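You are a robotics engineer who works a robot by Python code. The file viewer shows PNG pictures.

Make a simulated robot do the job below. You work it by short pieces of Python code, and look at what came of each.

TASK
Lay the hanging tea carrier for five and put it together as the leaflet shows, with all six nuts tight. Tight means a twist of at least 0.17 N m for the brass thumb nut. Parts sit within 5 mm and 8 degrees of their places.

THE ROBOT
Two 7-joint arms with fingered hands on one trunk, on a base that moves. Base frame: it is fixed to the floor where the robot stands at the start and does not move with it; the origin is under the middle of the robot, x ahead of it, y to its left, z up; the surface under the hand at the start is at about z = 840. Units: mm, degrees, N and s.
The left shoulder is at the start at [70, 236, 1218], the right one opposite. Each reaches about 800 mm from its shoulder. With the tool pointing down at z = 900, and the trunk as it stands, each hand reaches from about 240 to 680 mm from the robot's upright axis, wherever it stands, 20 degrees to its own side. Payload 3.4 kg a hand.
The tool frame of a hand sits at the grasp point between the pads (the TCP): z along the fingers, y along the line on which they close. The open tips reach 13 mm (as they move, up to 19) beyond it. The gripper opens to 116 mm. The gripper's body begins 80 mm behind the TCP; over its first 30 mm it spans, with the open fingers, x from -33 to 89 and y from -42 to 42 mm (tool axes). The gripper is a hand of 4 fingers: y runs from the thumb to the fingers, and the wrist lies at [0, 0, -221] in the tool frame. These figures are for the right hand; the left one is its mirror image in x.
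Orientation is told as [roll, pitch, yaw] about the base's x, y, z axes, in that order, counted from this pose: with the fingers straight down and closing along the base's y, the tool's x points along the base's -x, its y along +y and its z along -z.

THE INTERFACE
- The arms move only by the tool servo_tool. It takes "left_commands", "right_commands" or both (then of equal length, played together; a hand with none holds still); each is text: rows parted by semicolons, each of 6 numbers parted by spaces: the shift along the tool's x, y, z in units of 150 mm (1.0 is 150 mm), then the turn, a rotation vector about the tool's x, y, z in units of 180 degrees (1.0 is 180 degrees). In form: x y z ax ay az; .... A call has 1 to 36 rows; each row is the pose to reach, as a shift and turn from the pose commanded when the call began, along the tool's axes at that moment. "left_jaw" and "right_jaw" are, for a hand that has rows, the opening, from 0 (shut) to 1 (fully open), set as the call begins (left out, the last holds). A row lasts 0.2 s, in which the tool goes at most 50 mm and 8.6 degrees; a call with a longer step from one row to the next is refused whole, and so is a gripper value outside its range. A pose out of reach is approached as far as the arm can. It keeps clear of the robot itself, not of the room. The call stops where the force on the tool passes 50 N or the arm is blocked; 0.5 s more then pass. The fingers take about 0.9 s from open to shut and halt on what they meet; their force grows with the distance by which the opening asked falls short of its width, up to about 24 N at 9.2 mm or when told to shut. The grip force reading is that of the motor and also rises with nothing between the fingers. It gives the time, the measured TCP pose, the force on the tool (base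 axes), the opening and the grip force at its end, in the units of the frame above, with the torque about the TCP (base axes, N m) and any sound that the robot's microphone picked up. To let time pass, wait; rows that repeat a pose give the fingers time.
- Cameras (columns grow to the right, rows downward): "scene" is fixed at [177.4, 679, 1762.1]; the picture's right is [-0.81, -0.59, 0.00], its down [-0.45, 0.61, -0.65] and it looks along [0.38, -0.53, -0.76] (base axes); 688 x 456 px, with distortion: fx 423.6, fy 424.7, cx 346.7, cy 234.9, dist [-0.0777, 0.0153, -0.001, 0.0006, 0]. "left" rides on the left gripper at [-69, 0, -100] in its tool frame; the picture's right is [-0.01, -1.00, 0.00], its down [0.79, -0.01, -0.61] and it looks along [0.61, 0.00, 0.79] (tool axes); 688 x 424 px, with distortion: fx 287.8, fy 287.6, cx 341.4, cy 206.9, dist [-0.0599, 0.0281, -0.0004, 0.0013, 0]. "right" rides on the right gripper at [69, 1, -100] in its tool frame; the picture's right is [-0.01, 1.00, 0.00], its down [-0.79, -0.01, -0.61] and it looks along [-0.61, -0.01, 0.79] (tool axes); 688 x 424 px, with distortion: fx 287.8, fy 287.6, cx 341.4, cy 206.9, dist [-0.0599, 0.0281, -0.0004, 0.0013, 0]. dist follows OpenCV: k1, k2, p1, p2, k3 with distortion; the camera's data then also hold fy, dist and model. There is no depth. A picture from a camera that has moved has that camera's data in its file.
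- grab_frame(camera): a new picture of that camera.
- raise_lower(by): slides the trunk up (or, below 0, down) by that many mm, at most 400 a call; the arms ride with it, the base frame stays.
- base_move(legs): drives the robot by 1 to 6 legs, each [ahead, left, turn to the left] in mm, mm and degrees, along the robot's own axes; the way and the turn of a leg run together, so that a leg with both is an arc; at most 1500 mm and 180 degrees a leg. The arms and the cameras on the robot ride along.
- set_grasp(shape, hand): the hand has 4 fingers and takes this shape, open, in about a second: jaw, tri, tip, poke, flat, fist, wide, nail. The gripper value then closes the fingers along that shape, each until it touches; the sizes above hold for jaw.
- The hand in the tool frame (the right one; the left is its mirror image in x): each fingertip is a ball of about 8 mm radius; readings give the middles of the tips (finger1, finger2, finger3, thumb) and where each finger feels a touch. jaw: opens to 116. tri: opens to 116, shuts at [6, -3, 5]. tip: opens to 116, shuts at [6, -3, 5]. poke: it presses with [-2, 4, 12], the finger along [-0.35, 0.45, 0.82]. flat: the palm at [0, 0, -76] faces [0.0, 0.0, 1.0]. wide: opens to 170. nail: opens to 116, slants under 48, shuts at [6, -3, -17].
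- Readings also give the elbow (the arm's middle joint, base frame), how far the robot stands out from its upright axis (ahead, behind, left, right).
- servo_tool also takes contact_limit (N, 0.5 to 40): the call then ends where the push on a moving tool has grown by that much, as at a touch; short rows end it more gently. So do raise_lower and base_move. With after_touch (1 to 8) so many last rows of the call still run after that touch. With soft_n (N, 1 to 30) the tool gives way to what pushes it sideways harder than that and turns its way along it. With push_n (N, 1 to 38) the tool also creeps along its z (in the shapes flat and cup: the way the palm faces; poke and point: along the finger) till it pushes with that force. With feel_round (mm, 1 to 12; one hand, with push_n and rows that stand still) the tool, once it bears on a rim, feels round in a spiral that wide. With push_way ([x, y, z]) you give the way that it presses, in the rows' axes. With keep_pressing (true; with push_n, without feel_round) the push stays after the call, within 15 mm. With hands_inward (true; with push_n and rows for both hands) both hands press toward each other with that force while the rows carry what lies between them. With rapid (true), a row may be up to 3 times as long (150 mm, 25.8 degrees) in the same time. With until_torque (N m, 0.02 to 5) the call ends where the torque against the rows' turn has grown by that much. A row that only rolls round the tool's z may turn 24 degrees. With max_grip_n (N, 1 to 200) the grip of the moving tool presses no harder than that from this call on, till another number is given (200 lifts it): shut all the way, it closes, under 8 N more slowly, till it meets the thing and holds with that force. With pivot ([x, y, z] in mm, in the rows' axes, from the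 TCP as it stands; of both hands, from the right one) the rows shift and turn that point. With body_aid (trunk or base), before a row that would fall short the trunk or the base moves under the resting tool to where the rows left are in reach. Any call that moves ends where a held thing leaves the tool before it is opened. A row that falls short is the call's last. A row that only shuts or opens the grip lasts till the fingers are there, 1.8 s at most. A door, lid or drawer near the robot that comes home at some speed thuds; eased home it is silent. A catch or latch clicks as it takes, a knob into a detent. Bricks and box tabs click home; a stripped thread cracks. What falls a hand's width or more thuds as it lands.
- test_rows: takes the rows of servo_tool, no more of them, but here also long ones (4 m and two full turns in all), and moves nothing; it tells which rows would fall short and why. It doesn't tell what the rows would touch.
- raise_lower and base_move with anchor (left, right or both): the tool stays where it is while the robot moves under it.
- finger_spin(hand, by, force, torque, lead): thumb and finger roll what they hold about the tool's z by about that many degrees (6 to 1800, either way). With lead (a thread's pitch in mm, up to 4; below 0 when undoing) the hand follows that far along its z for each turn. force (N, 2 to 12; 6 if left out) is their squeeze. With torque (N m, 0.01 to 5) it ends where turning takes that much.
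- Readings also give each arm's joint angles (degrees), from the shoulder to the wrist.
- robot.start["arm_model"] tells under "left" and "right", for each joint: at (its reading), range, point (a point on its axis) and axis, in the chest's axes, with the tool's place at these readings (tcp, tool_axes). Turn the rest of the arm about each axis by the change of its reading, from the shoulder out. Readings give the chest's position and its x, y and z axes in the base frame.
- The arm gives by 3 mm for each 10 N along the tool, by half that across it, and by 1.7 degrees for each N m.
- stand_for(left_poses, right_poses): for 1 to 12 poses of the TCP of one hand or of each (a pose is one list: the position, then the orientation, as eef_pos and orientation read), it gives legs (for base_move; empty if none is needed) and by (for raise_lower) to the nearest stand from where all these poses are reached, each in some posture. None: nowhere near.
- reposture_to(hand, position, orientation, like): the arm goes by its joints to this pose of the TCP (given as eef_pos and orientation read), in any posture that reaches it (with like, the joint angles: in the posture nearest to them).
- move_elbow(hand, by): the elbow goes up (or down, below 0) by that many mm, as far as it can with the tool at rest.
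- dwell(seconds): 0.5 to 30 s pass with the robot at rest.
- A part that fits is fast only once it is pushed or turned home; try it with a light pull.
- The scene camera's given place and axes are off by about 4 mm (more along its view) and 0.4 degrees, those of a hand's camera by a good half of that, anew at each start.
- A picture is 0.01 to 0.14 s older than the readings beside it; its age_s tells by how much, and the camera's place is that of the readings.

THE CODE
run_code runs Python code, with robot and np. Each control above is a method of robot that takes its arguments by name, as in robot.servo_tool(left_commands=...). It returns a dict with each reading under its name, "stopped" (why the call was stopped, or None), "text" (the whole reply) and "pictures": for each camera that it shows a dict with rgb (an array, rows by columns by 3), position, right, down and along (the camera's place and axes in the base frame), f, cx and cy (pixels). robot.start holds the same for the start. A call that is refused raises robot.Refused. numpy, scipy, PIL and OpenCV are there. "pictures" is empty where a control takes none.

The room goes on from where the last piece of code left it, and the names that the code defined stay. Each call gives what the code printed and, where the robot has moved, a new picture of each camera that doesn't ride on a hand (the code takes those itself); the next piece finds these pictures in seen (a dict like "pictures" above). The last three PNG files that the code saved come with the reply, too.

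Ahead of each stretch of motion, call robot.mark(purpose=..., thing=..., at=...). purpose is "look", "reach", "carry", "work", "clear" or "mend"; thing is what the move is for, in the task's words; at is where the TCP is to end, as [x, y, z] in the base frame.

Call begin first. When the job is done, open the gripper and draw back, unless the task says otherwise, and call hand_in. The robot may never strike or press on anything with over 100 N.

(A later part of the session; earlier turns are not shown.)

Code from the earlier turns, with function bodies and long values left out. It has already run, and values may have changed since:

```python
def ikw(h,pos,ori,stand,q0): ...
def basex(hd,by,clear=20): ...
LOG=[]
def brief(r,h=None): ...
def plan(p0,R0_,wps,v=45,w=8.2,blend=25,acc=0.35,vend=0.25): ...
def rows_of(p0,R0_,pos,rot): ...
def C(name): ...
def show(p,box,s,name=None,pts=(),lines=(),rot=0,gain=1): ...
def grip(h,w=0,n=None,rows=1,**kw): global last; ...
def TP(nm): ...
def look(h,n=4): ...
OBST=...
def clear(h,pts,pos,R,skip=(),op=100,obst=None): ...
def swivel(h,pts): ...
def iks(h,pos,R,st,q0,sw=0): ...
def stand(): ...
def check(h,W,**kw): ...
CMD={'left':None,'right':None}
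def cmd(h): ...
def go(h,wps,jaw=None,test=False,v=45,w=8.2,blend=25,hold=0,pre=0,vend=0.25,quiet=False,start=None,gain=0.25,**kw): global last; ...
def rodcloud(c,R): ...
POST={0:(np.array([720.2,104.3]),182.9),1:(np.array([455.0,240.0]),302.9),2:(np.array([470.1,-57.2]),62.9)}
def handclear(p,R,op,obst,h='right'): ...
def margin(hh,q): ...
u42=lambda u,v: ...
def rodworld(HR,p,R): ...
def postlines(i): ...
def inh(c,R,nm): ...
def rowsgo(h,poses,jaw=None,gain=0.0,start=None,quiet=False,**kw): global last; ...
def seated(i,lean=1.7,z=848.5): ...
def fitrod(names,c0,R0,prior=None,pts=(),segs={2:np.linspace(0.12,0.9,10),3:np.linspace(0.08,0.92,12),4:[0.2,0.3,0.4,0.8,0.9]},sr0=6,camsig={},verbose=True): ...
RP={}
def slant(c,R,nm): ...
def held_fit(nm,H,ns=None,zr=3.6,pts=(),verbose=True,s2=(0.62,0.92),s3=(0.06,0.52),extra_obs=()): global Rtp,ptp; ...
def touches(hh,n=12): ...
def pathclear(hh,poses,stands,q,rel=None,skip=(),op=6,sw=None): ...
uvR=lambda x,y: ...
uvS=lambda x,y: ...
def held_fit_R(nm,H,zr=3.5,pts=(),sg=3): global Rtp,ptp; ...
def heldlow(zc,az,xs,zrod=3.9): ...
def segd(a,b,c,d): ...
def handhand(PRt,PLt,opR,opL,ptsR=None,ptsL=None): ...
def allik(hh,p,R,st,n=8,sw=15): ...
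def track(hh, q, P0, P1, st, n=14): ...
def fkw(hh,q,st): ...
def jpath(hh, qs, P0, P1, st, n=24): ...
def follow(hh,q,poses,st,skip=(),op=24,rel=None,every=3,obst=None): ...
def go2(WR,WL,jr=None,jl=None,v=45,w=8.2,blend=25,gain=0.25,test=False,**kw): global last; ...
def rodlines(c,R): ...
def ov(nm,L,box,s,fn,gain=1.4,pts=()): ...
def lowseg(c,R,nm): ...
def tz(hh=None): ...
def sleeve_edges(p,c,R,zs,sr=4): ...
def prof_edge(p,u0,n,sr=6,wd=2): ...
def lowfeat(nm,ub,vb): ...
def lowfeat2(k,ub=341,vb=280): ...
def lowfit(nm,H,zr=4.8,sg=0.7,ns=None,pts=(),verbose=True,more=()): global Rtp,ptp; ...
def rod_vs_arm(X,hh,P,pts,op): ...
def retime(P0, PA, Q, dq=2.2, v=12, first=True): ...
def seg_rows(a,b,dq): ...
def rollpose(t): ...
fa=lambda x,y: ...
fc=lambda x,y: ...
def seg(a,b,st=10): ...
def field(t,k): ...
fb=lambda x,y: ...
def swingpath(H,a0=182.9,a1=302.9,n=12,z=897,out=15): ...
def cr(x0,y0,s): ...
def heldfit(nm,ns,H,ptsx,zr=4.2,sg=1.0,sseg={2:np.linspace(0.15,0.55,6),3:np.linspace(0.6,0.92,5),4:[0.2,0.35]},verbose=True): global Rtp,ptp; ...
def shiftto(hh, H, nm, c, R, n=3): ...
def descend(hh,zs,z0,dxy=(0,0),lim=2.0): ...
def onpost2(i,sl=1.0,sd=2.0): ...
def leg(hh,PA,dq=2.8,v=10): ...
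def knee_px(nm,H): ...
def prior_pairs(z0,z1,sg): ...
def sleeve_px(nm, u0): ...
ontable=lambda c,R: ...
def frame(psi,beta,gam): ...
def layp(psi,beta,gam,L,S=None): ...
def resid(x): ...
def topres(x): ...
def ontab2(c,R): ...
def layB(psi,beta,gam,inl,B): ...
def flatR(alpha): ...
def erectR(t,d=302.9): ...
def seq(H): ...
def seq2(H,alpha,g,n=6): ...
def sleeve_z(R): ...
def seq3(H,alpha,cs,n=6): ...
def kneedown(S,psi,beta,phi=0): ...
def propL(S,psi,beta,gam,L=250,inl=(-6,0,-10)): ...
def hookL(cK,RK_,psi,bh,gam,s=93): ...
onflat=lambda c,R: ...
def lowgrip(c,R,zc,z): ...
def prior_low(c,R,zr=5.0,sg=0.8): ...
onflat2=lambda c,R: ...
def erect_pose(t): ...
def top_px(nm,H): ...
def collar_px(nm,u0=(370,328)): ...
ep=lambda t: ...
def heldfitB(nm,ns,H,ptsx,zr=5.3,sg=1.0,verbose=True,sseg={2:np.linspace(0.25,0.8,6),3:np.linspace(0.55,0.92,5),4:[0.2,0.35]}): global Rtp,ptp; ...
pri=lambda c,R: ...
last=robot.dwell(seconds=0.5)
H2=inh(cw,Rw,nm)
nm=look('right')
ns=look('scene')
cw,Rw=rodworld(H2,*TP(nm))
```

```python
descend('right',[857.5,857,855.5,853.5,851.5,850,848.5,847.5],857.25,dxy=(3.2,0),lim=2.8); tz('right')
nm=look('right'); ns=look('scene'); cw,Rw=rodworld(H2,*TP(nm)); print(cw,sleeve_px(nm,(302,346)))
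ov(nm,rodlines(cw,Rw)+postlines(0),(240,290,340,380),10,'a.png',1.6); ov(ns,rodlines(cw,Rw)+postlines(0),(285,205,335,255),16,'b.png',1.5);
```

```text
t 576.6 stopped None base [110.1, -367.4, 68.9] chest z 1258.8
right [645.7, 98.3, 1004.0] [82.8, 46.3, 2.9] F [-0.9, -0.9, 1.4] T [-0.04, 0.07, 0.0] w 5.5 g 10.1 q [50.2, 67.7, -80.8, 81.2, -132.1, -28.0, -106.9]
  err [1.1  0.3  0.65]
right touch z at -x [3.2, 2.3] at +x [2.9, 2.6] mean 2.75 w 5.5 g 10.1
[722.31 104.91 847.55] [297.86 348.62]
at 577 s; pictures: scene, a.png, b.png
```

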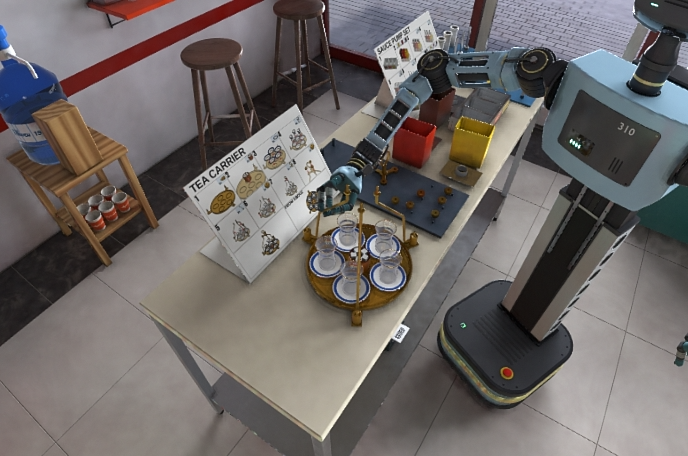

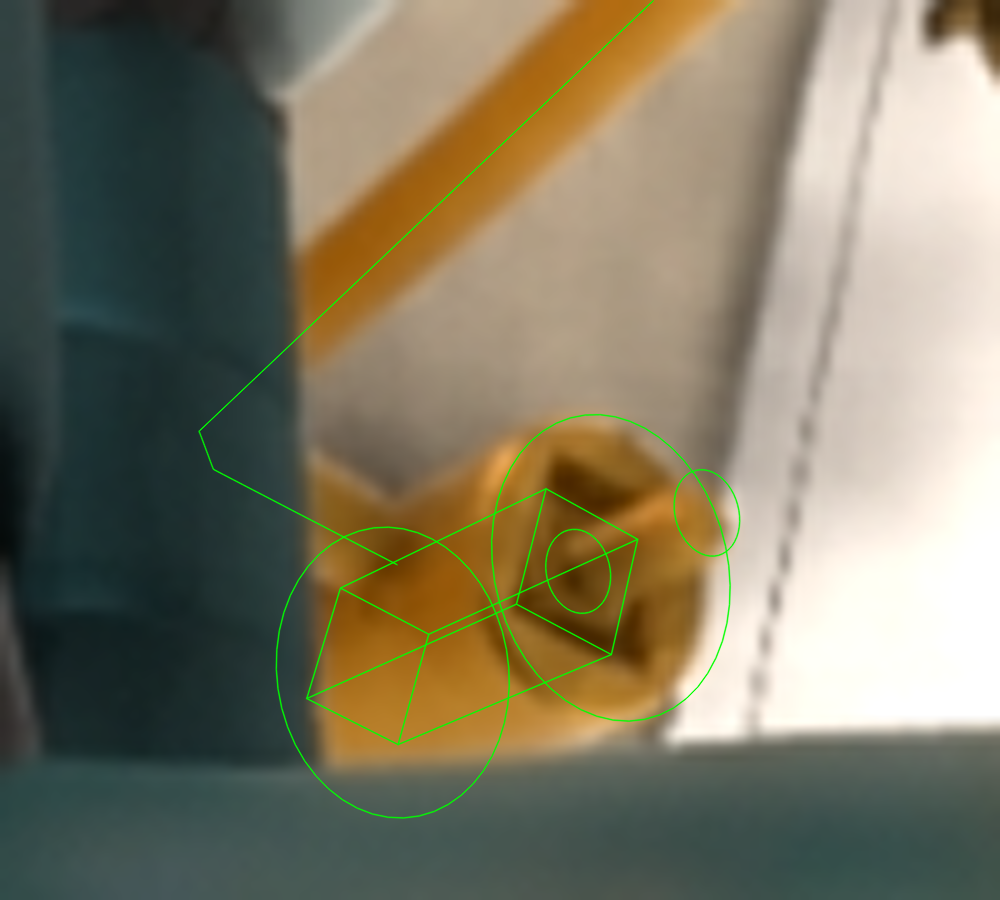

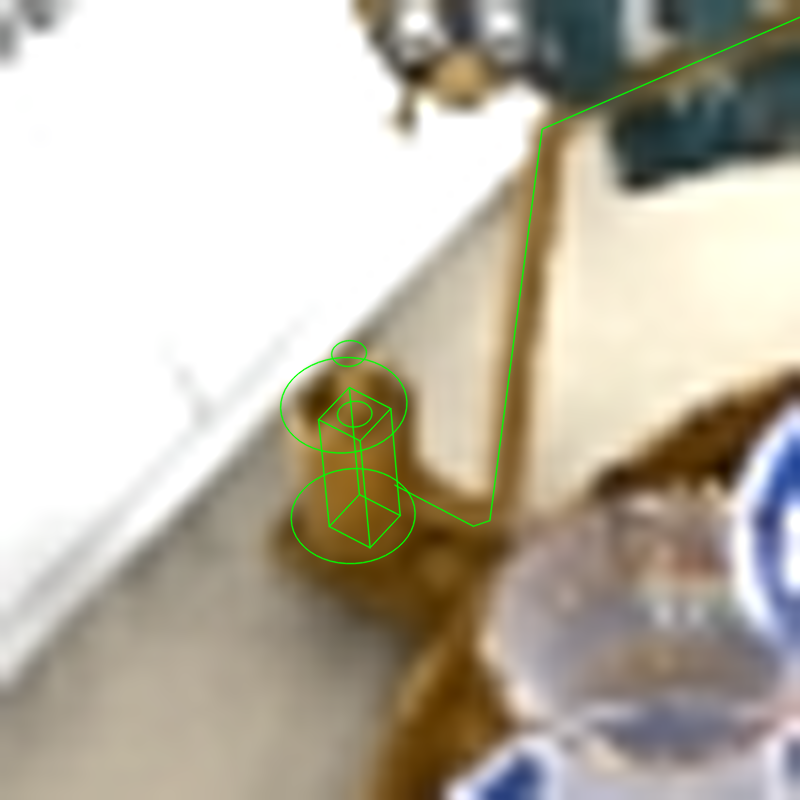

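```python
robot.mark(purpose='clear',thing='third arm on the far post',at=[650,40,1010])
grip('right',24,rows=2)
nm=look('right'); ns=look('scene')
RP[0]=fitrod([nm,ns],*seated(0,1.3,849.3),prior=onpost2(0),segs={2:np.linspace(0.3,0.9,8),3:np.linspace(0.08,0.92,14),4:[0.2,0.3,0.4,0.8,0.9]})
OBST['P0']=rodcloud(*RP[0]); OBST.pop('rod2',None); slant(*RP[0],nm)
ov(nm,rodlines(*RP[0]),(0,0,688,424),2,'a.png',1.2);
import re
shapes=set()
for t in LOG:
    for hh in ('left','right'):
        m=re.search(hh+r'_shape: (\w+)\n'+hh+r'_fingertips: (.*)',t); w=re.search(hh+r'_grip_width: (.*)',t)
        if m and m.group(1)!='jaw': shapes.add((hh,m.group(1),w.group(1),m.group(2)))
print(len(shapes)); [print(s) for s in sorted(shapes)[:40]]
print(robot.start.keys())
```

```text
t 577.7 stopped None base [110.1, -367.4, 68.9] chest z 1258.7
right [646.2, 97.8, 1003.4] [82.8, 46.2, 2.9] F [0.3, 0.4, 0.1] T [-0.01, -0.02, -0.01] w 23.3 g 0.0 q [50.1, 67.7, -80.8, 81.3, -132.0, -28.0, -107.1]
  tips [[19.5, 20.3, 5.0], [-19.0, 19.4, 4.9], [-18.4, -20.1, 4.8], [19.0, -20.1, 5.0]] {}
rms 0.39 bot [721.1 104.4 849. ] +- [0.6 0.6 0.5] z_rod [-1.3 -0.6] dir 182.2 +- [0.7 0.1 1.2] cam [-0.8  0.2 -0.1  0.2 -0.1  0.2]
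{'R109': 20, 'S77': 23} tip [ 585.3   96.6 1112.9] collar [ 585.8   96.8 1091.7]
slant in tool [array([-19. ,  -1.3,   2. ]), array([19. , -1.4,  2.1])] s 38.4
17
('right', 'nail', '0.0', '[[19.6, 4.4, -18.4], [-19.0, 4.9, -17.7], [-19.0, -4.8, -19.2], [19.0, -4.8, -17.5]]')
('right', 'nail', '1.2', '[[19.2, 5.1, -21.0], [-19.1, 7.3, -18.9], [-19.2, -7.1, -19.3], [19.7, -6.1, -19.9]]')
('right', 'nail', '1.3', '[[19.9, 7.4, -19.1], [-19.1, 7.3, -18.9], [-19.2, -7.1, -19.3], [19.0, -7.2, -19.7]]')
('right', 'nail', '115.3', '[[18.9, 66.3, 5.1], [-19.2, 65.6, 4.8], [-18.6, -65.4, 5.4], [19.1, -65.6, 3.6]]')
('right', 'nail', '15.5', '[[18.5, 15.5, -16.8], [-19.0, 16.3, -16.2], [-19.7, -15.5, -17.0], [18.9, -15.5, -17.5]]')
('right', 'nail', '15.9', '[[18.6, 15.4, -17.9], [-19.0, 15.6, -18.1], [-18.8, -16.3, -18.7], [18.4, -15.1, -18.0]]')
('right', 'nail', '2.8', '[[19.8, 9.0, -18.4], [-18.5, 9.1, -17.1], [-19.3, -9.0, -17.6], [19.8, -8.5, -18.2]]')
('right', 'nail', '20.5', '[[18.9, 18.0, -18.2], [-18.9, 17.3, -17.8], [-19.1, -18.1, -17.9], [18.8, -17.4, -16.6]]')
('right', 'nail', '3.4', '[[19.0, 7.8, -19.3], [-18.5, 9.1, -17.1], [-19.3, -9.0, -17.6], [19.2, -7.8, -19.0]]')
('right', 'tip', '102.7', '[[19.1, 59.9, 4.7], [-18.7, 59.9, 4.7], [-19.4, -59.5, 3.2], [19.3, -60.5, 4.6]]')
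('right', 'tip', '104.3', '[[19.2, 61.4, 5.4], [-18.8, 60.7, 5.2], [-20.0, -60.3, 4.2], [18.8, -61.7, 4.0]]')
('right', 'tip', '82.2', '[[18.5, 53.8, 4.0], [-19.5, 40.9, 6.4], [-19.7, -38.6, 5.9], [19.0, -53.4, 4.0]]')
('right', 'tip', '84.2', '[[18.7, 54.2, 4.9], [-18.8, 46.0, 5.1], [-18.7, -45.0, 5.5], [19.2, -53.2, 3.2]]')
('right', 'tip', '87.5', '[[18.6, 52.1, 3.5], [-18.9, 52.6, 4.0], [-19.5, -51.8, 5.1], [19.4, -51.8, 4.9]]')
('right', 'tip', '87.8', '[[19.1, 51.3, 5.0], [-18.9, 52.6, 4.0], [-19.5, -51.8, 5.1], [19.4, -51.8, 4.9]]')
('right', 'tip', '89.5', '[[18.7, 54.2, 4.9], [-18.4, 45.7, 5.7], [-18.8, -44.8, 6.0], [19.3, -53.3, 4.8]]')
('right', 'tip', '99.4', '[[18.8, 57.1, 4.7], [-19.0, 58.1, 5.1], [-19.2, -58.1, 4.4], [18.8, -58.1, 5.3]]')
dict_keys(['stopped', 'text', 'time', 'left_eef_pos', 'left_orientation', 'left_ft_force', 'left_wrist_torque', 'left_grip_width', 'left_finger_force', 'left_shape', 'left_fingertips', 'left_joint angles', 'left_elbow', 'right_eef_pos', 'right_orientation', 'right_ft_force', 'right_wrist_torque', 'right_grip_width', 'right_finger_force', 'right_shape', 'right_fingertips', 'right_joint angles', 'right_elbow', 'trunk travel left (down, up)', 'robot x, y, heading', 'stands out', 'chest position', 'chest axes', 'pictures', 'arm_model'])
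at 578 s; pictures: scene, a.png
```

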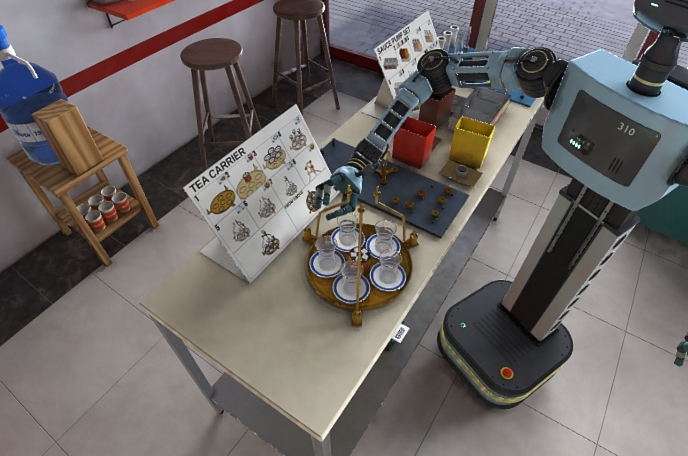

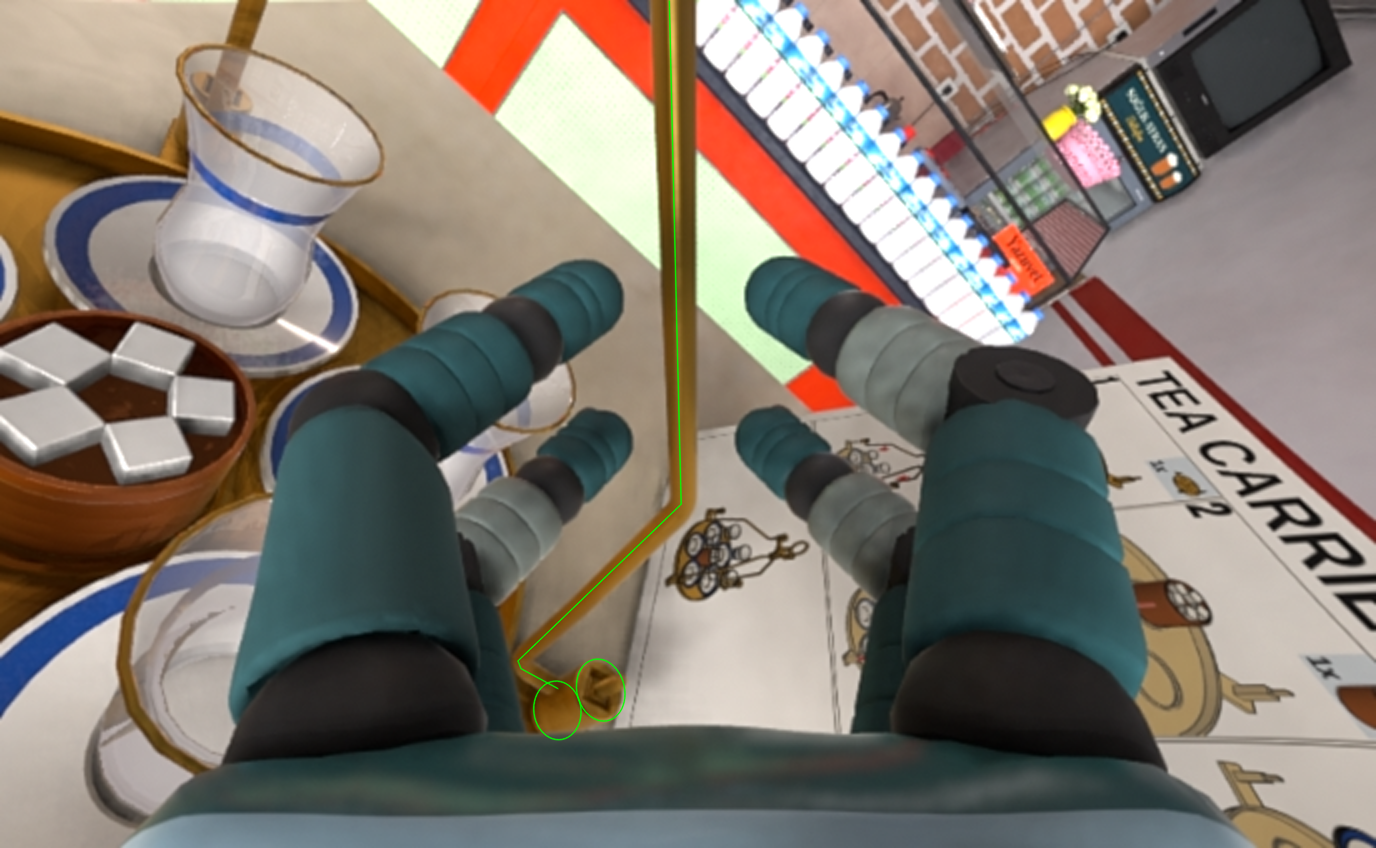

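```python
import time
PB=np.array([-19,0,4.6])
def Ry_(t): t=np.radians(t); return np.array([[np.cos(t),0,np.sin(t)],[0,1,0],[-np.sin(t),0,np.cos(t)]])
def Rdown(az,tilt=0):
    a=np.radians(az); x=np.array([np.cos(a),np.sin(a),0]); z=np.array([0,0,-1.]); return np.c_[x,np.cross(z,x),z]@Ry_(tilt)
def npose(c,az,tilt=4.8,pb=None): R=Rdown(az,tilt); return np.array(c,float)-R@(PB if pb is None else pb),R
NUT={'A':(593.8,-161.9),'B':(545.5,-169.3),'C':(544.9,-233.8),'D':(468.6,-181.5),'E':(477.2,-244.3),'F':(479.7,-291.7)}
# hand-only clearance over the stroke range at each post
for i in range(3):
    (x,y),d=POST[i]
    for tilt in (0,4.8):
        print('post',i,'tilt',tilt,[(ph,handclear(*npose((x,y,890.5),d-180+ph,tilt),30,OBST)[0]) for ph in (-60,-50,-40,0,40,50,60)])
for st_ in [(140,100,0),(118,100,20),(105,120,30),(105,60,30),(105,60,45),(105,0,45)]:
    for cz in (1366,):
        s_=(*st_,cz); print(s_,'basex',round(basex(st_[2],st_[1])))
        for nm_,c,azs in [('p0',(*POST[0][0],895),(-47,53)),('p1',(*POST[1][0],895),(73,173)),('p2',(*POST[2][0],895),(193,293)),('A',(*NUT['A'],864),(0,)),('F',(*NUT['F'],864),(240,))]:
            o=[]
            for az in azs:
                P=npose(c,az); S=allik('right',*P,s_,n=6,sw=35)
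                o.append([(q.round().astype(int).tolist()) for q,pts in S])
            print('   ',nm_,o)
```

```text
post 0 tilt 0 [(-60, (5, 'leaf1', 'dist')), (-50, (3, 'leaf1', 'dist')), (-40, (1, 'leaf1', 'dist')), (0, (5, 'leaf1', 'cam')), (40, (2, 'leaf1', 'dist')), (50, (4, 'leaf1', 'dist')), (60, (5, 'leaf1', 'dist'))]
post 0 tilt 4.8 [(-60, (3, 'P0', 'prox')), (-50, (4, 'leaf1', 'dist')), (-40, (3, 'leaf1', 'dist')), (0, (8, 'leaf1', 'dist')), (40, (3, 'leaf1', 'dist')), (50, (5, 'leaf1', 'dist')), (60, (4, 'P0', 'prox'))]
post 1 tilt 0 [(-60, (5, 'g5', 'prox')), (-50, (9, 'P1', 'dist')), (-40, (9, 'P1', 'dist')), (0, (9, 'P1', 'dist')), (40, (9, 'P1', 'dist')), (50, (9, 'P1', 'dist')), (60, (9, 'P1', 'dist'))]
post 1 tilt 4.8 [(-60, (3, 'P1', 'prox')), (-50, (8, 'g5', 'prox')), (-40, (9, 'P1', 'dist')), (0, (9, 'P1', 'dist')), (40, (9, 'P1', 'dist')), (50, (9, 'P1', 'dist')), (60, (4, 'P1', 'prox'))]
post 2 tilt 0 [(-60, (8, 'P2', 'prox')), (-50, (10, 'P2', 'dist')), (-40, (10, 'P2', 'dist')), (0, (9, 'P2', 'dist')), (40, (9, 'P2', 'dist')), (50, (9, 'P2', 'dist')), (60, (6, 'g1', 'prox'))]
post 2 tilt 4.8 [(-60, (2, 'P2', 'prox')), (-50, (9, 'P2', 'prox')), (-40, (10, 'P2', 'dist')), (0, (9, 'P2', 'dist')), (40, (9, 'P2', 'dist')), (50, (9, 'P2', 'dist')), (60, (4, 'g1', 'prox'))]
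(140, 100, 0, 1366) basex 139
    p0 [[], []]
    p1 [[], []]
    p2 [[[93, 29, -144, 113, -107, 43, 166], [93, 29, -144, 113, 73, -43, -14]], [[93, 29, -144, 113, -116, 46, 73], [93, 28, -144, 113, 64, -46, -107]]]
    A [[[83, 38, -134, 82, -95, 38, -39], [83, 38, -134, 82, 85, -38, 141]]]
    F [[[81, 71, -134, 100, -110, 44, 71], [81, 71, -134, 100, 70, -44, -109]]]
(118, 100, 20, 1366) basex 116
    p0 [[[78, 15, -128, 45, -72, 54, 6]], [[78, 15, -128, 45, 114, -49, 82], [78, 15, -128, 45, -66, 49, -98]]]
    p1 [[], [[89, -4, -136, 87, 98, -42, 24], [89, -5, -136, 87, -82, 42, -156]]]
    p2 [[[88, 63, -143, 124, 57, -49, -10], [86, 64, -141, 124, -123, 50, 170]], [[89, 62, -145, 124, 49, -52, -103]]]
    A [[[79, 70, -131, 95, -108, 37, -33], [79, 70, -130, 95, 72, -38, 146]]]
    F [[[87, 100, -145, 105, -114, 40, 67], [87, 100, -145, 105, 66, -40, -113]]]
(105, 120, 30, 1366) basex 105
    p0 [[[81, 37, -127, 62, -81, 51, 13]], [[82, 37, -128, 62, 106, -44, 89], [82, 37, -128, 62, -74, 44, -91]]]
    p1 [[[91, 11, -139, 100, 75, -39, 143]], [[91, 11, -139, 100, -93, 39, -145], [91, 11, -139, 100, 87, -39, 35]]]
    p2 [[[85, 86, -143, 128, 51, -49, -17], [85, 86, -144, 128, -129, 49, 163]], [[83, 86, -142, 128, -137, 53, 68], [86, 86, -144, 128, 43, -52, -112]]]
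    A [[[16, 87, -68, 96, 72, -36, 139], [23, 87, -75, 96, -108, 36, -41]]]
    F [[[88, 116, -145, 100, 71, -38, -126], [88, 117, -145, 100, -109, 38, 54]]]
(105, 60, 30, 1366) basex 107
    p0 [[[79, 26, -127, 52, -75, 53, 13], [79, 26, -128, 52, 105, -52, -167]], [[79, 26, -127, 52, 111, -47, 89], [79, 26, -128, 52, -69, 47, -91]]]
    p1 [[[89, 2, -136, 87, 87, -40, 135], [89, 2, -136, 87, -93, 40, -45]], [[88, 3, -135, 87, 97, -42, 27], [89, 2, -136, 87, -82, 42, -153]]]
    p2 [[[84, 70, -141, 127, 53, -50, -3]], [[87, 69, -145, 127, -134, 53, 83], [85, 70, -142, 127, 46, -54, -98]]]
    A [[[71, 80, -123, 99, -113, 38, -27], [72, 80, -124, 99, 67, -38, 154]]]
    F [[[86, 111, -146, 109, 61, -39, -107]]]
(105, 60, 45, 1366) basex 101
    p0 [[[83, 54, -129, 74, -86, 48, 24], [83, 54, -129, 74, 94, -48, -156]], [[82, 55, -127, 74, 97, -42, 101], [83, 54, -129, 74, -81, 42, -79]]]
    p1 [[[91, 21, -140, 102, -108, 40, -27], [91, 21, -139, 102, 72, -40, 152]], [[91, 21, -140, 102, 84, -39, 44], [91, 21, -140, 102, -97, 39, -136]]]
    p2 [[[72, 95, -137, 133, 42, -47, -2]], [[76, 95, -141, 133, -146, 52, 82], [77, 95, -142, 133, 34, -52, -98]]]
    A [[[90, 105, -147, 104, 63, -33, 151], [89, 104, -146, 104, -117, 33, -29]]]
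    F [[]]
(105, 0, 45, 1366) basex 103
    p0 [[[82, 43, -128, 65, -81, 50, 24]], [[81, 44, -127, 65, 103, -44, 101], [82, 43, -128, 65, -76, 44, -79]]]
    p1 [[[89, 12, -136, 89, -95, 41, -37], [88, 13, -135, 89, 84, -41, 143]], [[89, 12, -136, 89, 96, -41, 34]]]
    p2 [[[82, 79, -143, 131, 45, -49, 11]], [[82, 79, -143, 131, -141, 55, 94], [81, 79, -143, 131, 39, -55, -86]]]
    A [[[88, 94, -146, 107, -123, 35, -13], [84, 94, -142, 107, 57, -35, 168]]]
    F [[]]
at 578 s; pictures: none, as the robot has not moved
```

```python
st3=(103,95,33,1366)
for nm_,c,azs in [('p0',(*POST[0][0],895),(-47,53)),('p1',(*POST[1][0],895),(73,173)),('p2',(*POST[2][0],895),(193,293)),('D',(*NUT['D'],864),(160,)),('Dhi',(*NUT['D'],1040),(160,)),('A',(*NUT['A'],864),(40,)),('F',(*NUT['F'],864),(240,))]:
    for sw in (50,70):
        o=[]
        for az in azs:
            P=npose(c,az); q,e,pts=ikw('right',*P,st3,[50,60,-100,100,-100,45,{'p0':-30,'p1':-90,'p2':120,'D':-130,'Dhi':-130,'A':-90,'F':70}[nm_]]); q,e,pts=iks('right',*P,st3,q,sw)
            o.append((q.round().astype(int).tolist(),round(e),round(swivel('right',pts)),pts[3].round().tolist()))
        print(nm_,sw,o)
```

```text
p0 50 [([88, 32, -145, 63, -65, 43, 12], 0, 50, [563.0, -44.0, 1337.0]), ([88, 33, -143, 63, -59, 38, -93], 0, 49, [563.0, -47.0, 1335.0])]
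p0 70 [([87, 33, -142, 63, -68, 44, 13], 0, 47, [563.0, -49.0, 1333.0]), ([88, 33, -143, 63, -59, 38, -93], 0, 49, [563.0, -47.0, 1335.0])]
p1 50 [([95, 6, -145, 97, -98, 33, -35], 0, 44, [526.0, 76.0, 1369.0]), ([96, 5, -145, 97, -84, 32, -146], 0, 45, [525.0, 78.0, 1371.0])]
p1 70 [([95, 6, -145, 97, -98, 33, -35], 0, 44, [526.0, 76.0, 1369.0]), ([96, 5, -145, 97, -84, 32, -146], 0, 45, [525.0, 78.0, 1371.0])]
p2 50 [([82, 85, -141, 129, -130, 49, 168], 0, 29, [470.0, -272.0, 1338.0]), ([83, 85, -142, 129, -138, 53, 74], 0, 29, [470.0, -272.0, 1338.0])]
p2 70 [([82, 85, -141, 129, -130, 49, 168], 0, 29, [470.0, -272.0, 1338.0]), ([83, 85, -142, 129, -138, 53, 74], 0, 29, [470.0, -272.0, 1338.0])]
D 50 [([2, 97, -76, 118, -129, 25, -172], 0, 63, [446.0, -292.0, 1374.0])]
D 70 [([-33, 101, -44, 118, -134, 20, -162], 0, 70, [468.0, -275.0, 1381.0])]
Dhi 50 [([-18, 147, -62, 144, -164, -4, -120], 24, 92, [450.0, -165.0, 1567.0])]
Dhi 70 [([-18, 147, -62, 144, -164, -4, -120], 24, 92, [450.0, -165.0, 1567.0])]
A 50 [([89, 87, -145, 98, -104, 31, -77], 0, 42, [465.0, -277.0, 1342.0])]
A 70 [([89, 87, -145, 98, -104, 31, -77], 0, 42, [465.0, -277.0, 1342.0])]
F 50 [([81, 116, -144, 103, -111, 34, 62], 0, 50, [341.0, -336.0, 1359.0])]
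F 70 [([44, 104, -120, 103, -107, 19, 73], 0, 70, [406.0, -314.0, 1386.0])]
at 578 s; pictures: none, as the robot has not moved
```

```python
def sim(st_,q,seq,verbose=False):
    out=[]
    for name,W in seq:
        p_,R_,_=fkw('right',q,st_); pos,rot=plan(p_,R_,W,40,8); worst=(1e9,); em=0; mm=1e9
        for P in zip(pos,rot):
            q,e,pts=ikw('right',*P,st_,q); c=clear('right',pts,*P,(),28)[0]; worst=min(worst,c); em=max(em,e); m=margin('right',q); 
            if m.min()<mm: mm=m.min(); jm=m.argmin()+1
        print('   ',name,len(pos),q.round(),'e',round(em),'margin',round(mm),'j',jm,worst,'elbow',pts[3].round())
    return q
def seqs(order):
    N=NUT
    return [('pickD',[npose((*N['D'],864),160)]),
     ('p1',[npose((*N['D'],950),160),npose((392,-70,950),165),npose((372,100,955),170),npose((430,235,950),173),npose((*POST[1][0],902),173)]),
     ('p1s',[npose((*POST[1][0],891),73)]),
     ('pickB',[npose((*POST[1][0],950),110),npose((400,215,955),125),npose((365,90,955),140),npose((395,-80,950),130),npose((480,-170,950),90),npose((*N['B'],930),60),npose((*N['B'],864),60)]),
     ('p0',[npose((*N['B'],960),50),npose((660,-60,980),40),npose((715,60,975),30),npose((*POST[0][0],960),40),npose((*POST[0][0],902),50)]),
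     ('p0s',[npose((*POST[0][0],891),-47)]),
     ('pickA',[npose((*POST[0][0],975),-20),npose((705,40,985),-30),npose((640,-90,985),-60),npose((*N['A'],940),-80),npose((*N['A'],864),-80)]),
     ('p2',[npose((*N['A'],950),-80),npose((480,-80,945),-70),npose((*POST[2][0],902),-67)]),
     ('p2s',[npose((*POST[2][0],891),-167)])]
for st_ in [(118,100,20,1366),(118,100,20,1400),(105,130,30,1400),(130,60,10,1330),(130,140,10,1330)]:
    print(st_); P=npose((*NUT['D'],950),160)
    q,e,pts=ikw('right',*P,st_,[50,60,-100,100,-100,45,-130]); q,e,pts=iks('right',*P,st_,q,30); print('  start',q.round(),round(e))
    sim(st_,q,seqs(0))
```

```text
(118, 100, 20, 1366)
  start [ -37.  124.  -27.  132. -113.   22. -172.] 0
    pickD 5 [ -66.  111.   -4.  117. -121.   24. -172.] e 48 margin 0 j 7 (58, 'P2', 'prox') elbow [ 447. -304. 1380.]
    p1 17 [ -66.  147.   35.  130. -107.   25. -145.] e 168 margin 0 j 7 (12, 'P1', 'prox') elbow [ 524. -148. 1442.]
    p1s 15 [ -66.  147.   33.  125. -102.   20.  -55.] e 179 margin 0 j 1 (-7, 'P1', 'dist') elbow [ 524. -149. 1442.]
    pickB 27 [ -66.  134.   -8.  108. -104.    5.  -70.] e 136 margin 0 j 1 (-7, 'P1', 'prox') elbow [ 504. -223. 1417.]
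    p0 14 [-66. 147.  24.  98. -78.  21. -69.] e 124 margin 0 j 1 (11, 'leaf1', 'dist') elbow [ 524. -152. 1439.]
    p0s 15 [-66. 147.  21.  96. -72.  22.  20.] e 128 margin 0 j 1 (-5, 'P0', 'dist') elbow [ 524. -153. 1438.]
    pickA 16 [-66. 128.   1.  99. -96.  22.  57.] e 63 margin 0 j 1 (30, 'P0', 'dist') elbow [ 495. -243. 1409.]
    p2 9 [ -66.  147.    3.  128. -134.   26.  104.] e 20 margin 0 j 1 (12, 'P2', 'prox') elbow [ 524. -161. 1434.]
    p2s 15 [ -66.  146.    2.  123. -104.   15.  172.] e 48 margin 0 j 1 (9, 'P2', 'dist') elbow [ 522. -168. 1433.]
(118, 100, 20, 1400)
  start [ -46.  115.  -20.  126. -118.   26. -172.] 0
    pickD 5 [ -66.  100.   -4.  117. -132.   25. -172.] e 36 margin 0 j 7 (58, 'P2', 'prox') elbow [ 408. -333. 1393.]
    p1 16 [ -66.  147.   33.  130. -112.   26. -142.] e 192 margin 0 j 1 (12, 'P1', 'prox') elbow [ 524. -149. 1476.]
    p1s 15 [ -66.  147.   30.  125. -106.   17.  -53.] e 202 margin 0 j 1 (-7, 'P1', 'dist') elbow [ 524. -150. 1475.]
    pickB 27 [ -66.  113.    4.  104. -104.   22.  -88.] e 157 margin 0 j 1 (-10, 'P1', 'prox') elbow [ 454. -297. 1418.]
    p0 14 [-66. 147.  25.  98. -82.  25. -65.] e 151 margin 0 j 1 (11, 'leaf1', 'dist') elbow [ 524. -152. 1473.]
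    p0s 15 [-66. 147.  18.  97. -76.  16.  23.] e 153 margin 0 j 1 (3, 'P0', 'dist') elbow [ 524. -155. 1471.]
    pickA 16 [-66. 139. -11. 101. -93.   6.  63.] e 85 margin 0 j 1 (32, 'hub', 'prox') elbow [ 512. -204. 1457.]
    p2 8 [ -66.  147.    1.  127. -133.   22.  103.] e 63 margin 0 j 2 (12, 'P2', 'prox') elbow [ 523. -162. 1468.]
    p2s 15 [ -66.  145.   -2.  121. -106.   10.  172.] e 70 margin 0 j 1 (9, 'P2', 'prox') elbow [ 522. -171. 1466.]
(105, 130, 30, 1400)
  start [ -23.  114.  -55.  124. -123.   14. -172.] 0
    pickD 5 [ -66.   98.  -13.  108. -128.   17. -172.] e 1 margin 0 j 7 (58, 'P2', 'prox') elbow [ 453. -256. 1387.]
    p1 17 [  28.   27.  -68.   97. -139.   84. -172.] e 0 margin 0 j 7 (12, 'P1', 'prox') elbow [ 446.  -61. 1179.]
    p1s 15 [  11.   16.  -46.   95. -161.   86.  -87.] e 0 margin 2 j 7 (8, 'P1', 'dist') elbow [ 372.  -53. 1140.]
    pickB 27 [ -16.   85.  -44.   97. -109.   28. -101.] e 0 margin 2 j 4 (11, 'P1', 'prox') elbow [ 426. -270. 1353.]
    p0 15 [  36.   32.  -40.   58. -133.   72.  -99.] e 0 margin 31 j 5 (11, 'leaf1', 'dist') elbow [ 486.  -71. 1217.]
    p0s 15 [  32.   25.  -27.   55. -150.   78.   -7.] e 0 margin 14 j 5 (5, 'leaf1', 'dist') elbow [ 471.  -51. 1199.]
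    pickA 16 [ -27.   43.   12.   88. -138.   71.   11.] e 0 margin 14 j 5 (9, 'leaf1', 'dist') elbow [ 324. -236. 1212.]
    p2 9 [ -45.   39.    6.  122. -152.   77.   24.] e 0 margin 12 j 5 (12, 'P2', 'prox') elbow [ 260. -254. 1229.]
    p2s 15 [ -37.    7.   18.  120. -164.   91.   95.] e 0 margin 0 j 5 (9, 'P2', 'dist') elbow [ 182. -145. 1167.]
(130, 60, 10, 1330)
  start [ 108.   75. -147.  137. -116.   63. -172.] 21
    pickD 5 [  93.   65. -147.  123. -120.   46. -172.] e 5 margin 0 j 3 (58, 'P2', 'prox') elbow [ 409. -377. 1313.]
    p1 17 [  75.  -11. -113.   73.  -94.   66. -165.] e 18 margin 0 j 3 (12, 'P1', 'prox') elbow [ 473.  -39. 1251.]
    p1s 15 [  72.  -11. -112.   71. -105.   64.  -63.] e 0 margin 9 j 7 (8, 'P1', 'dist') elbow [ 469.  -40. 1238.]
    pickB 27 [  91.   58. -138.  108. -108.   40.  -82.] e 0 margin 0 j 4 (11, 'P1', 'prox') elbow [ 438. -350. 1311.]
    p0 15 [  71.  -13. -113.   10.  -73.   63. -107.] e 3 margin 8 j 4 (11, 'leaf1', 'dist') elbow [ 463.  -33. 1234.]
    p0s 15 [  72.   -9. -117.   19.  -78.   65.   -3.] e 9 margin 0 j 4 (5, 'leaf1', 'dist') elbow [ 474.  -52. 1236.]
    pickA 16 [  90.   51. -136.   97. -101.   48.   51.] e 0 margin 11 j 3 (10, 'P0', 'prox') elbow [ 459. -326. 1310.]
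    p2 9 [  93.   43. -136.  124. -118.   58.   76.] e 0 margin 10 j 3 (12, 'P2', 'prox') elbow [ 480. -294. 1320.]
    p2s 15 [  78.   50. -122.  122. -116.   63.  167.] e 0 margin 5 j 7 (9, 'P2', 'dist') elbow [ 459. -318. 1275.]
(130, 140, 10, 1330)
  start [ 108.   87. -147.  138. -123.   74. -172.] 139
    pickD 5 [  90.   78. -147.  123. -132.   49. -172.] e 38 margin 0 j 3 (58, 'P2', 'prox') elbow [ 359. -328. 1306.]
    p1 17 [  80.    3. -117.   94.  -98.   62. -159.] e 53 margin 0 j 3 (12, 'P1', 'prox') elbow [ 503.  -26. 1271.]
    p1s 15 [  73.    6. -112.   93. -112.   64.  -58.] e 0 margin 15 j 7 (8, 'P1', 'dist') elbow [ 496.  -36. 1241.]
    pickB 27 [  98.   68. -147.  105. -102.   37. -100.] e 14 margin 0 j 4 (11, 'P1', 'prox') elbow [ 400. -305. 1322.]
    p0 15 [  81.   11. -122.   47.  -71.   55.  -97.] e 0 margin 0 j 3 (11, 'leaf1', 'dist') elbow [ 508.  -61. 1274.]
    p0s 15 [  83.    7. -132.   44.  -67.   56.    1.] e 0 margin 15 j 3 (5, 'leaf1', 'dist') elbow [ 507.  -45. 1276.]
    pickA 16 [  97.   59. -146.   94.  -96.   42.   38.] e 0 margin 0 j 3 (9, 'leaf1', 'dist') elbow [ 435. -275. 1325.]
    p2 9 [  99.   60. -146.  128. -123.   55.   64.] e 0 margin 0 j 3 (12, 'P2', 'prox') elbow [ 428. -281. 1331.]
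    p2s 15 [  85.   65. -131.  126. -117.   58.  156.] e 0 margin 2 j 3 (9, 'P2', 'dist') elbow [ 411. -294. 1300.]
at 578 s; pictures: none, as the robot has not moved
```

```python
def seqs(order=0):
    N=NUT
    return [('pickD',[npose((*N['D'],864),110)]),
     ('p1',[npose((*N['D'],950),110),npose((400,-80,950),125),npose((365,100,955),145),npose((420,235,950),160),npose((*POST[1][0],902),173)]),
     ('p1s',[npose((*POST[1][0],891),73)]),
     ('pickB',[npose((*POST[1][0],950),100),npose((400,215,955),115),npose((365,90,955),125),npose((400,-80,950),110),npose((480,-170,950),80),npose((*N['B'],930),60),npose((*N['B'],864),60)]),
     ('p0',[npose((*N['B'],960),50),npose((660,-60,980),40),npose((705,60,985),30),npose((*POST[0][0],960),40),npose((*POST[0][0],902),50)]),
     ('p0s',[npose((*POST[0][0],891),-47)]),
     ('pickA',[npose((*POST[0][0],975),-20),npose((705,40,985),-30),npose((640,-90,985),-60),npose((*N['A'],940),-80),npose((*N['A'],864),-80)]),
     ('p2',[npose((*N['A'],950),-80),npose((480,-90,945),-70),npose((*POST[2][0],902),-67)]),
     ('p2s',[npose((*POST[2][0],891),-167)])]
SEQ=seqs(); P=npose((*NUT['D'],950),110); DENSE=[]
for name,W in SEQ:
    pos,rot=plan(*P,W,45,16); DENSE+=list(zip(pos,rot)); P=W[-1]
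print(len(DENSE)); t0=time.time(); res=[]
for hd in (0,10,20,30):
  for by in (100,160,220):
    for cz in (1290,1340,1390):
      st_=(basex(hd,by)-8,by,hd,cz)
      for q0_ in ([20,70,-60,110,-110,50,-110],[70,60,-110,110,-110,50,-110]):
        q,e,pts=ikw('right',*npose((*NUT['D'],950),110),st_,q0_); qs=q.copy(); em=e; mm=np.full(7,1e9); dm=0; j4=1e9
        for P in DENSE:
            qn,e,pts=ikw('right',*P,st_,q); dm=max(dm,abs(qn-q)[:6].max()); q=qn; em=max(em,e); mm=np.minimum(mm,margin('right',q))
            if em>6: break
        if em<=6: res.append((round(mm.min()),np.round(st_).tolist(),qs.round().tolist(),mm.round().tolist(),round(dm)))
print(time.time()-t0); [print(r) for r in sorted(res,reverse=True)[:14]];
```

```text
99
20.289974212646484
(5, [108.0, 100.0, 20.0, 1390.0], [70.0, 98.0, -119.0, 126.0, -117.0, 48.0, -144.0], [82.0, 32.0, 17.0, 5.0, 24.0, 44.0, 10.0], 15)
(4, [105.0, 160.0, 20.0, 1390.0], [68.0, 105.0, -118.0, 121.0, -108.0, 45.0, -160.0], [80.0, 42.0, 11.0, 4.0, 23.0, 44.0, 13.0], 12)
(2, [98.0, 100.0, 30.0, 1390.0], [6.0, 109.0, -73.0, 128.0, -119.0, 25.0, -131.0], [9.0, 39.0, 72.0, 2.0, 10.0, 21.0, 3.0], 16)
(1, [121.0, 100.0, 10.0, 1340.0], [78.0, 91.0, -114.0, 131.0, -111.0, 61.0, -146.0], [83.0, 15.0, 26.0, 1.0, 37.0, 37.0, 6.0], 16)
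(1, [96.0, 160.0, 30.0, 1390.0], [2.0, 113.0, -76.0, 121.0, -100.0, 14.0, -153.0], [11.0, 29.0, 63.0, 1.0, 2.0, 22.0, 5.0], 22)
(0, [129.0, 160.0, 0.0, 1290.0], [85.0, 88.0, -108.0, 127.0, -100.0, 70.0, -160.0], [78.0, 15.0, 30.0, 0.0, 48.0, 34.0, 4.0], 14)
(0, [129.0, 160.0, 0.0, 1290.0], [32.0, 88.0, -55.0, 127.0, -101.0, 72.0, -161.0], [91.0, 15.0, 55.0, 0.0, 30.0, 6.0, 0.0], 14)
(0, [126.0, 220.0, 0.0, 1340.0], [88.0, 89.0, -119.0, 116.0, -100.0, 61.0, -172.0], [59.0, 16.0, 0.0, 3.0, 42.0, 47.0, 0.0], 14)
(0, [126.0, 220.0, 0.0, 1340.0], [37.0, 89.0, -68.0, 116.0, -100.0, 62.0, -172.0], [92.0, 17.0, 41.0, 3.0, 34.0, 31.0, 0.0], 20)
(0, [121.0, 100.0, 10.0, 1340.0], [24.0, 91.0, -60.0, 131.0, -111.0, 60.0, -146.0], [75.0, 15.0, 59.0, 1.0, 19.0, 13.0, 0.0], 16)
(0, [119.0, 160.0, 10.0, 1390.0], [72.0, 92.0, -117.0, 119.0, -109.0, 50.0, -158.0], [86.0, 16.0, 22.0, 0.0, 28.0, 41.0, 6.0], 18)
(0, [119.0, 160.0, 10.0, 1390.0], [18.0, 92.0, -63.0, 119.0, -108.0, 49.0, -157.0], [81.0, 16.0, 51.0, 0.0, 20.0, 20.0, 0.0], 18)
(0, [119.0, 160.0, 10.0, 1340.0], [77.0, 99.0, -113.0, 126.0, -106.0, 59.0, -161.0], [79.0, 34.0, 22.0, 0.0, 36.0, 37.0, 9.0], 13)
(0, [119.0, 160.0, 10.0, 1340.0], [21.0, 100.0, -61.0, 126.0, -102.0, 51.0, -158.0], [64.0, 33.0, 60.0, 0.0, 18.0, 12.0, 0.0], 13)
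at 578 s; pictures: none, as the robot has not moved
```

```python
st3=(108,125,20,1390)
q,e,pts=ikw('right',*npose((*NUT['D'],950),110),st3,[70,60,-110,110,-110,50,-110]); qD=q.copy(); print(qD.round())
sim(st3,qD,SEQ)
# retreat, raise, turn down
p0,R0=cmd('right'); st=stand(); q0=np.array(last['right_joint angles'])
Wr=[(p0+R0@[0,0,-30],R0),(p0+R0@[0,0,-85]+[8,0,25],R0)]
pos,rot=plan(p0,R0,Wr,35,8); Q,_=follow('right',q0,list(zip(pos,rot)),st,(),24,every=1)
s2=(*st[:3],1390); 
for dz in (0,40,80,131):
    p_,R_,pts=fkw('right',Q[-1],(*st[:3],st[3]+dz)); print(dz,clear('right',pts,p_,R_,(),24))
Ptr3=npose((490,-190,1010),110); qT,e,pts=ikw('right',*Ptr3,st3,qD); print('travel q',qT.round(),e,fkw('right',qT,s2)[0].round())
```

```text
[  69.  102. -119.  124. -114.   46. -151.]
    pickD 5 [  64.   84. -127.  109. -120.   31. -140.] e 0 margin 20 j 3 (64, 'P2', 'dist') elbow [ 383. -314. 1352.]
    p1 17 [  66.   14. -112.   88. -110.   62. -160.] e 0 margin 5 j 4 (12, 'P1', 'prox') elbow [ 498.  -26. 1272.]
    p1s 15 [  55.   16. -100.   86. -126.   67.  -63.] e 0 margin 14 j 7 (8, 'P1', 'dist') elbow [ 477.  -42. 1231.]
    pickB 23 [  69.   75. -126.   96. -107.   31.  -99.] e 0 margin 4 j 4 (11, 'g5', 'prox') elbow [ 419. -289. 1341.]
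    p0 15 [  68.   19. -106.   39.  -85.   54.  -98.] e 0 margin 22 j 3 (11, 'leaf1', 'dist') elbow [ 507.  -50. 1283.]
    p0s 15 [  67.   16. -110.   35.  -86.   57.   -0.] e 0 margin 33 j 4 (5, 'leaf1', 'dist') elbow [ 503.  -38. 1278.]
    pickA 16 [  72.   68. -127.   86. -102.   40.   39.] e 0 margin 20 j 3 (9, 'leaf1', 'dist') elbow [ 445. -265. 1336.]
    p2 9 [  75.   70. -130.  120. -133.   53.   66.] e 0 margin 17 j 3 (12, 'P2', 'prox') elbow [ 439. -272. 1343.]
    p2s 15 [  62.   71. -117.  118. -126.   52.  158.] e 0 margin 14 j 7 (9, 'P2', 'dist') elbow [ 428. -277. 1325.]
0 [ 646.   87. 1005.] [  49.   69.  -81.   82. -132.  -29. -107.] e 0 sw 13 (12, 'P0', 'dist') 
1 [ 650.   65. 1009.] [  48.   74.  -81.   86. -131.  -30. -108.] e 0 sw 15 (19, 'g2', 'prox') 
2 [ 658.   38. 1023.] [  47.   80.  -81.   90. -131.  -32. -107.] e 0 sw 18 (45, 'g2', 'prox') 
3 [ 663.   21. 1032.] [  47.   83.  -81.   93. -131.  -33. -106.] e 0 sw 20 (53, 'hub', 'wrist') 
4 [ 665.   14. 1036.] [  47.   85.  -82.   94. -132.  -33. -105.] e 0 sw 21 (55, 'hub', 'wrist') 
0 [(55, 'hub', 'wrist'), (66, 'g2', 'dist'), (76, 'P0', 'dist')]
40 [(82, 'P0', 'dist'), (95, 'hub', 'wrist'), (102, 'g2', 'prox')]
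80 [(84, 'P0', 'dist'), (105, 'P2', 'dist'), (135, 'hub', 'wrist')]
131 [(100, 'P0', 'dist'), (120, 'P2', 'dist'), (153, 'P1', 'dist')]
travel q [  73.  109. -110.  128. -104.   58. -159.] 0.21527431533995867 [ 581. -280. 1016.]
at 578 s; pictures: none, as the robot has not moved
```

```python
check('right',Wr,v=35); go('right',Wr,v=35)
robot.mark(purpose='reach',thing='first thumb nut',at=[*NUT['D'],868])
last=robot.raise_lower(by=1390-stand()[3]); LOG.append(last['text']); CMD['left']=CMD['right']=None; brief(last,'right')
st=stand(); q0=np.array(last['right_joint angles'])
W=[fkw('right',q0+(qT-q0)*t,st)[:2] for t in np.linspace(0.125,1,8)]
pos,rot=plan(*cmd('right'),W,40,8.3); Q,_=follow('right',q0,list(zip(pos,rot)),st,(),30,every=2)
print(robot.test_rows(right_commands=rows_of(*cmd('right'),pos,rot))['text'])
```

```text
t 579.9 stopped None base [110.1, -367.4, 68.9] chest z 1258.1
right [668.0, 14.1, 1035.8] [82.8, 46.2, 2.9] F [0.2, -0.6, -1.1] T [-0.02, -0.01, 0.01] w 23.3 g 0.2 q [46.5, 85.3, -80.6, 94.4, -131.7, -33.3, -105.0]
  err [ 3.45 -0.07  0.08]
t 582.2 stopped None base [110.1, -367.4, 68.9] chest z 1389.9
right [668.1, 13.8, 1166.6] [82.8, 46.2, 2.9] F [-0.7, 0.1, -0.5] T [0.0, 0.02, -0.01] w 23.3 g 0.1 q [47.9, 85.3, -82.1, 94.3, -131.6, -33.5, -105.1]
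0 [ 670.   11. 1161.] [  48.   86.  -82.   94. -132.  -31. -106.] e 0 sw 21 (101, 'P0', 'dist') 
2 [ 680.   -9. 1131.] [  48.   90.  -82.  100. -128.  -17. -114.] e 0 sw 22 (111, 'P0', 'dist') 
4 [ 686.  -47. 1093.] [  49.   94.  -84.  106. -125.   -2. -121.] e 0 sw 23 (144, 'P0', 'dist') 
6 [ 678.  -99. 1058.] [  41.   98.  -78.  112. -119.   12. -129.] e 0 sw 26 (114, 'hub', 'prox') 
8 [ 655. -161. 1031.] [  37.  102.  -76.  118. -112.   25. -139.] e 0 sw 29 (74, 'hub', 'dist') 
10 [ 620. -225. 1017.] [  34.  106.  -76.  124. -105.   36. -148.] e 0 sw 32 (64, 'hub', 'dist') 
12 [ 587. -272. 1016.] [  32.  108.  -75.  128.  -99.   44. -155.] e 0 sw 33 (48, 'red', 'dist') 
13 [ 581. -280. 1016.] [  32.  109.  -75.  128.  -99.   46. -156.] e 0 sw 34 (44, 'red', 'dist') 
every row is in reach
right fingertips at the last pose, as now bent (base frame): [[570.0, -253.0, 1014.0], [606.0, -267.0, 1010.0], [591.0, -304.0, 1010.0], [556.0, -290.0, 1014.0]]
at 582 s; pictures: scene
```

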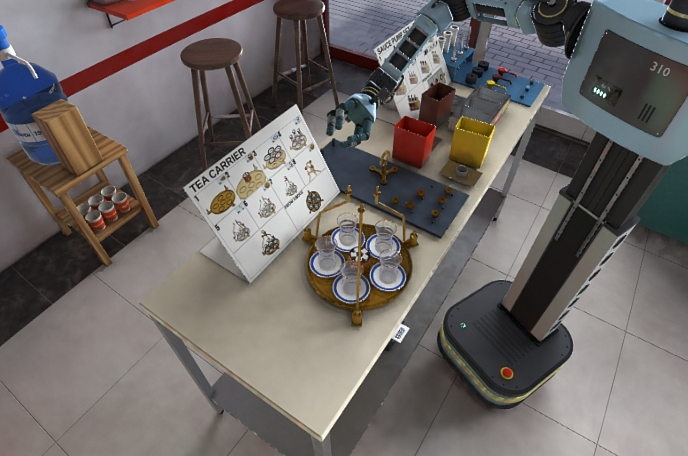

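```python
sim(st3,Q[-1],SEQ)
rowsgo('right',list(zip(pos,rot)),jaw=34)
nm=look('right'); print(nm); show(C(nm),(0,0,688,424),2,'a.png',gain=1.2);
```

```text
pickD 6 [  24.   85.  -85.  109. -120.   34. -143.] e 0 margin 17 j 4 (64, 'P2', 'dist') elbow [ 369. -319. 1344.]
    p1 17 [  44.   17.  -85.   88. -129.   80. -170.] e 0 margin 2 j 7 (12, 'P1', 'prox') elbow [ 452.  -57. 1199.]
    p1s 15 [  29.   13.  -67.   86. -150.   83.  -81.] e 0 margin 4 j 7 (8, 'P1', 'dist') elbow [ 398.  -57. 1156.]
    pickB 23 [  23.   77.  -72.   96. -112.   41. -104.] e 0 margin 4 j 4 (11, 'g5', 'prox') elbow [ 384. -303. 1312.]
    p0 15 [  54.   18.  -66.   39. -119.   66. -101.] e 0 margin 33 j 4 (11, 'leaf1', 'dist') elbow [ 486.  -54. 1242.]
    p0s 15 [  52.   15.  -59.   35. -131.   70.   -5.] e 0 margin 33 j 5 (5, 'leaf1', 'dist') elbow [ 480.  -42. 1236.]
    pickA 16 [  14.   67.  -51.   86. -119.   58.   30.] e 0 margin 31 j 6 (9, 'leaf1', 'dist') elbow [ 383. -286. 1273.]
    p2 9 [   7.   71.  -56.  120. -138.   67.   50.] e 0 margin 20 j 4 (12, 'P2', 'prox') elbow [ 369. -300. 1283.]
    p2s 15 [  -6.   66.  -41.  118. -134.   69.  142.] e 0 margin 24 j 4 (9, 'P2', 'dist') elbow [ 345. -297. 1258.]
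t 585.4 stopped None base [110.1, -367.4, 68.9] chest z 1388.7
right [581.8, -279.1, 1017.0] [0.0, 4.9, -21.0] F [0.3, -0.4, 0.8] T [0.02, 0.0, 0.06] w 33.2 g 0.0 q [53.9, 108.5, -93.4, 129.2, -101.7, 51.9, -157.4]
  err [0.57 0.7  0.81]
R110
at 585 s; pictures: scene, a.png
```

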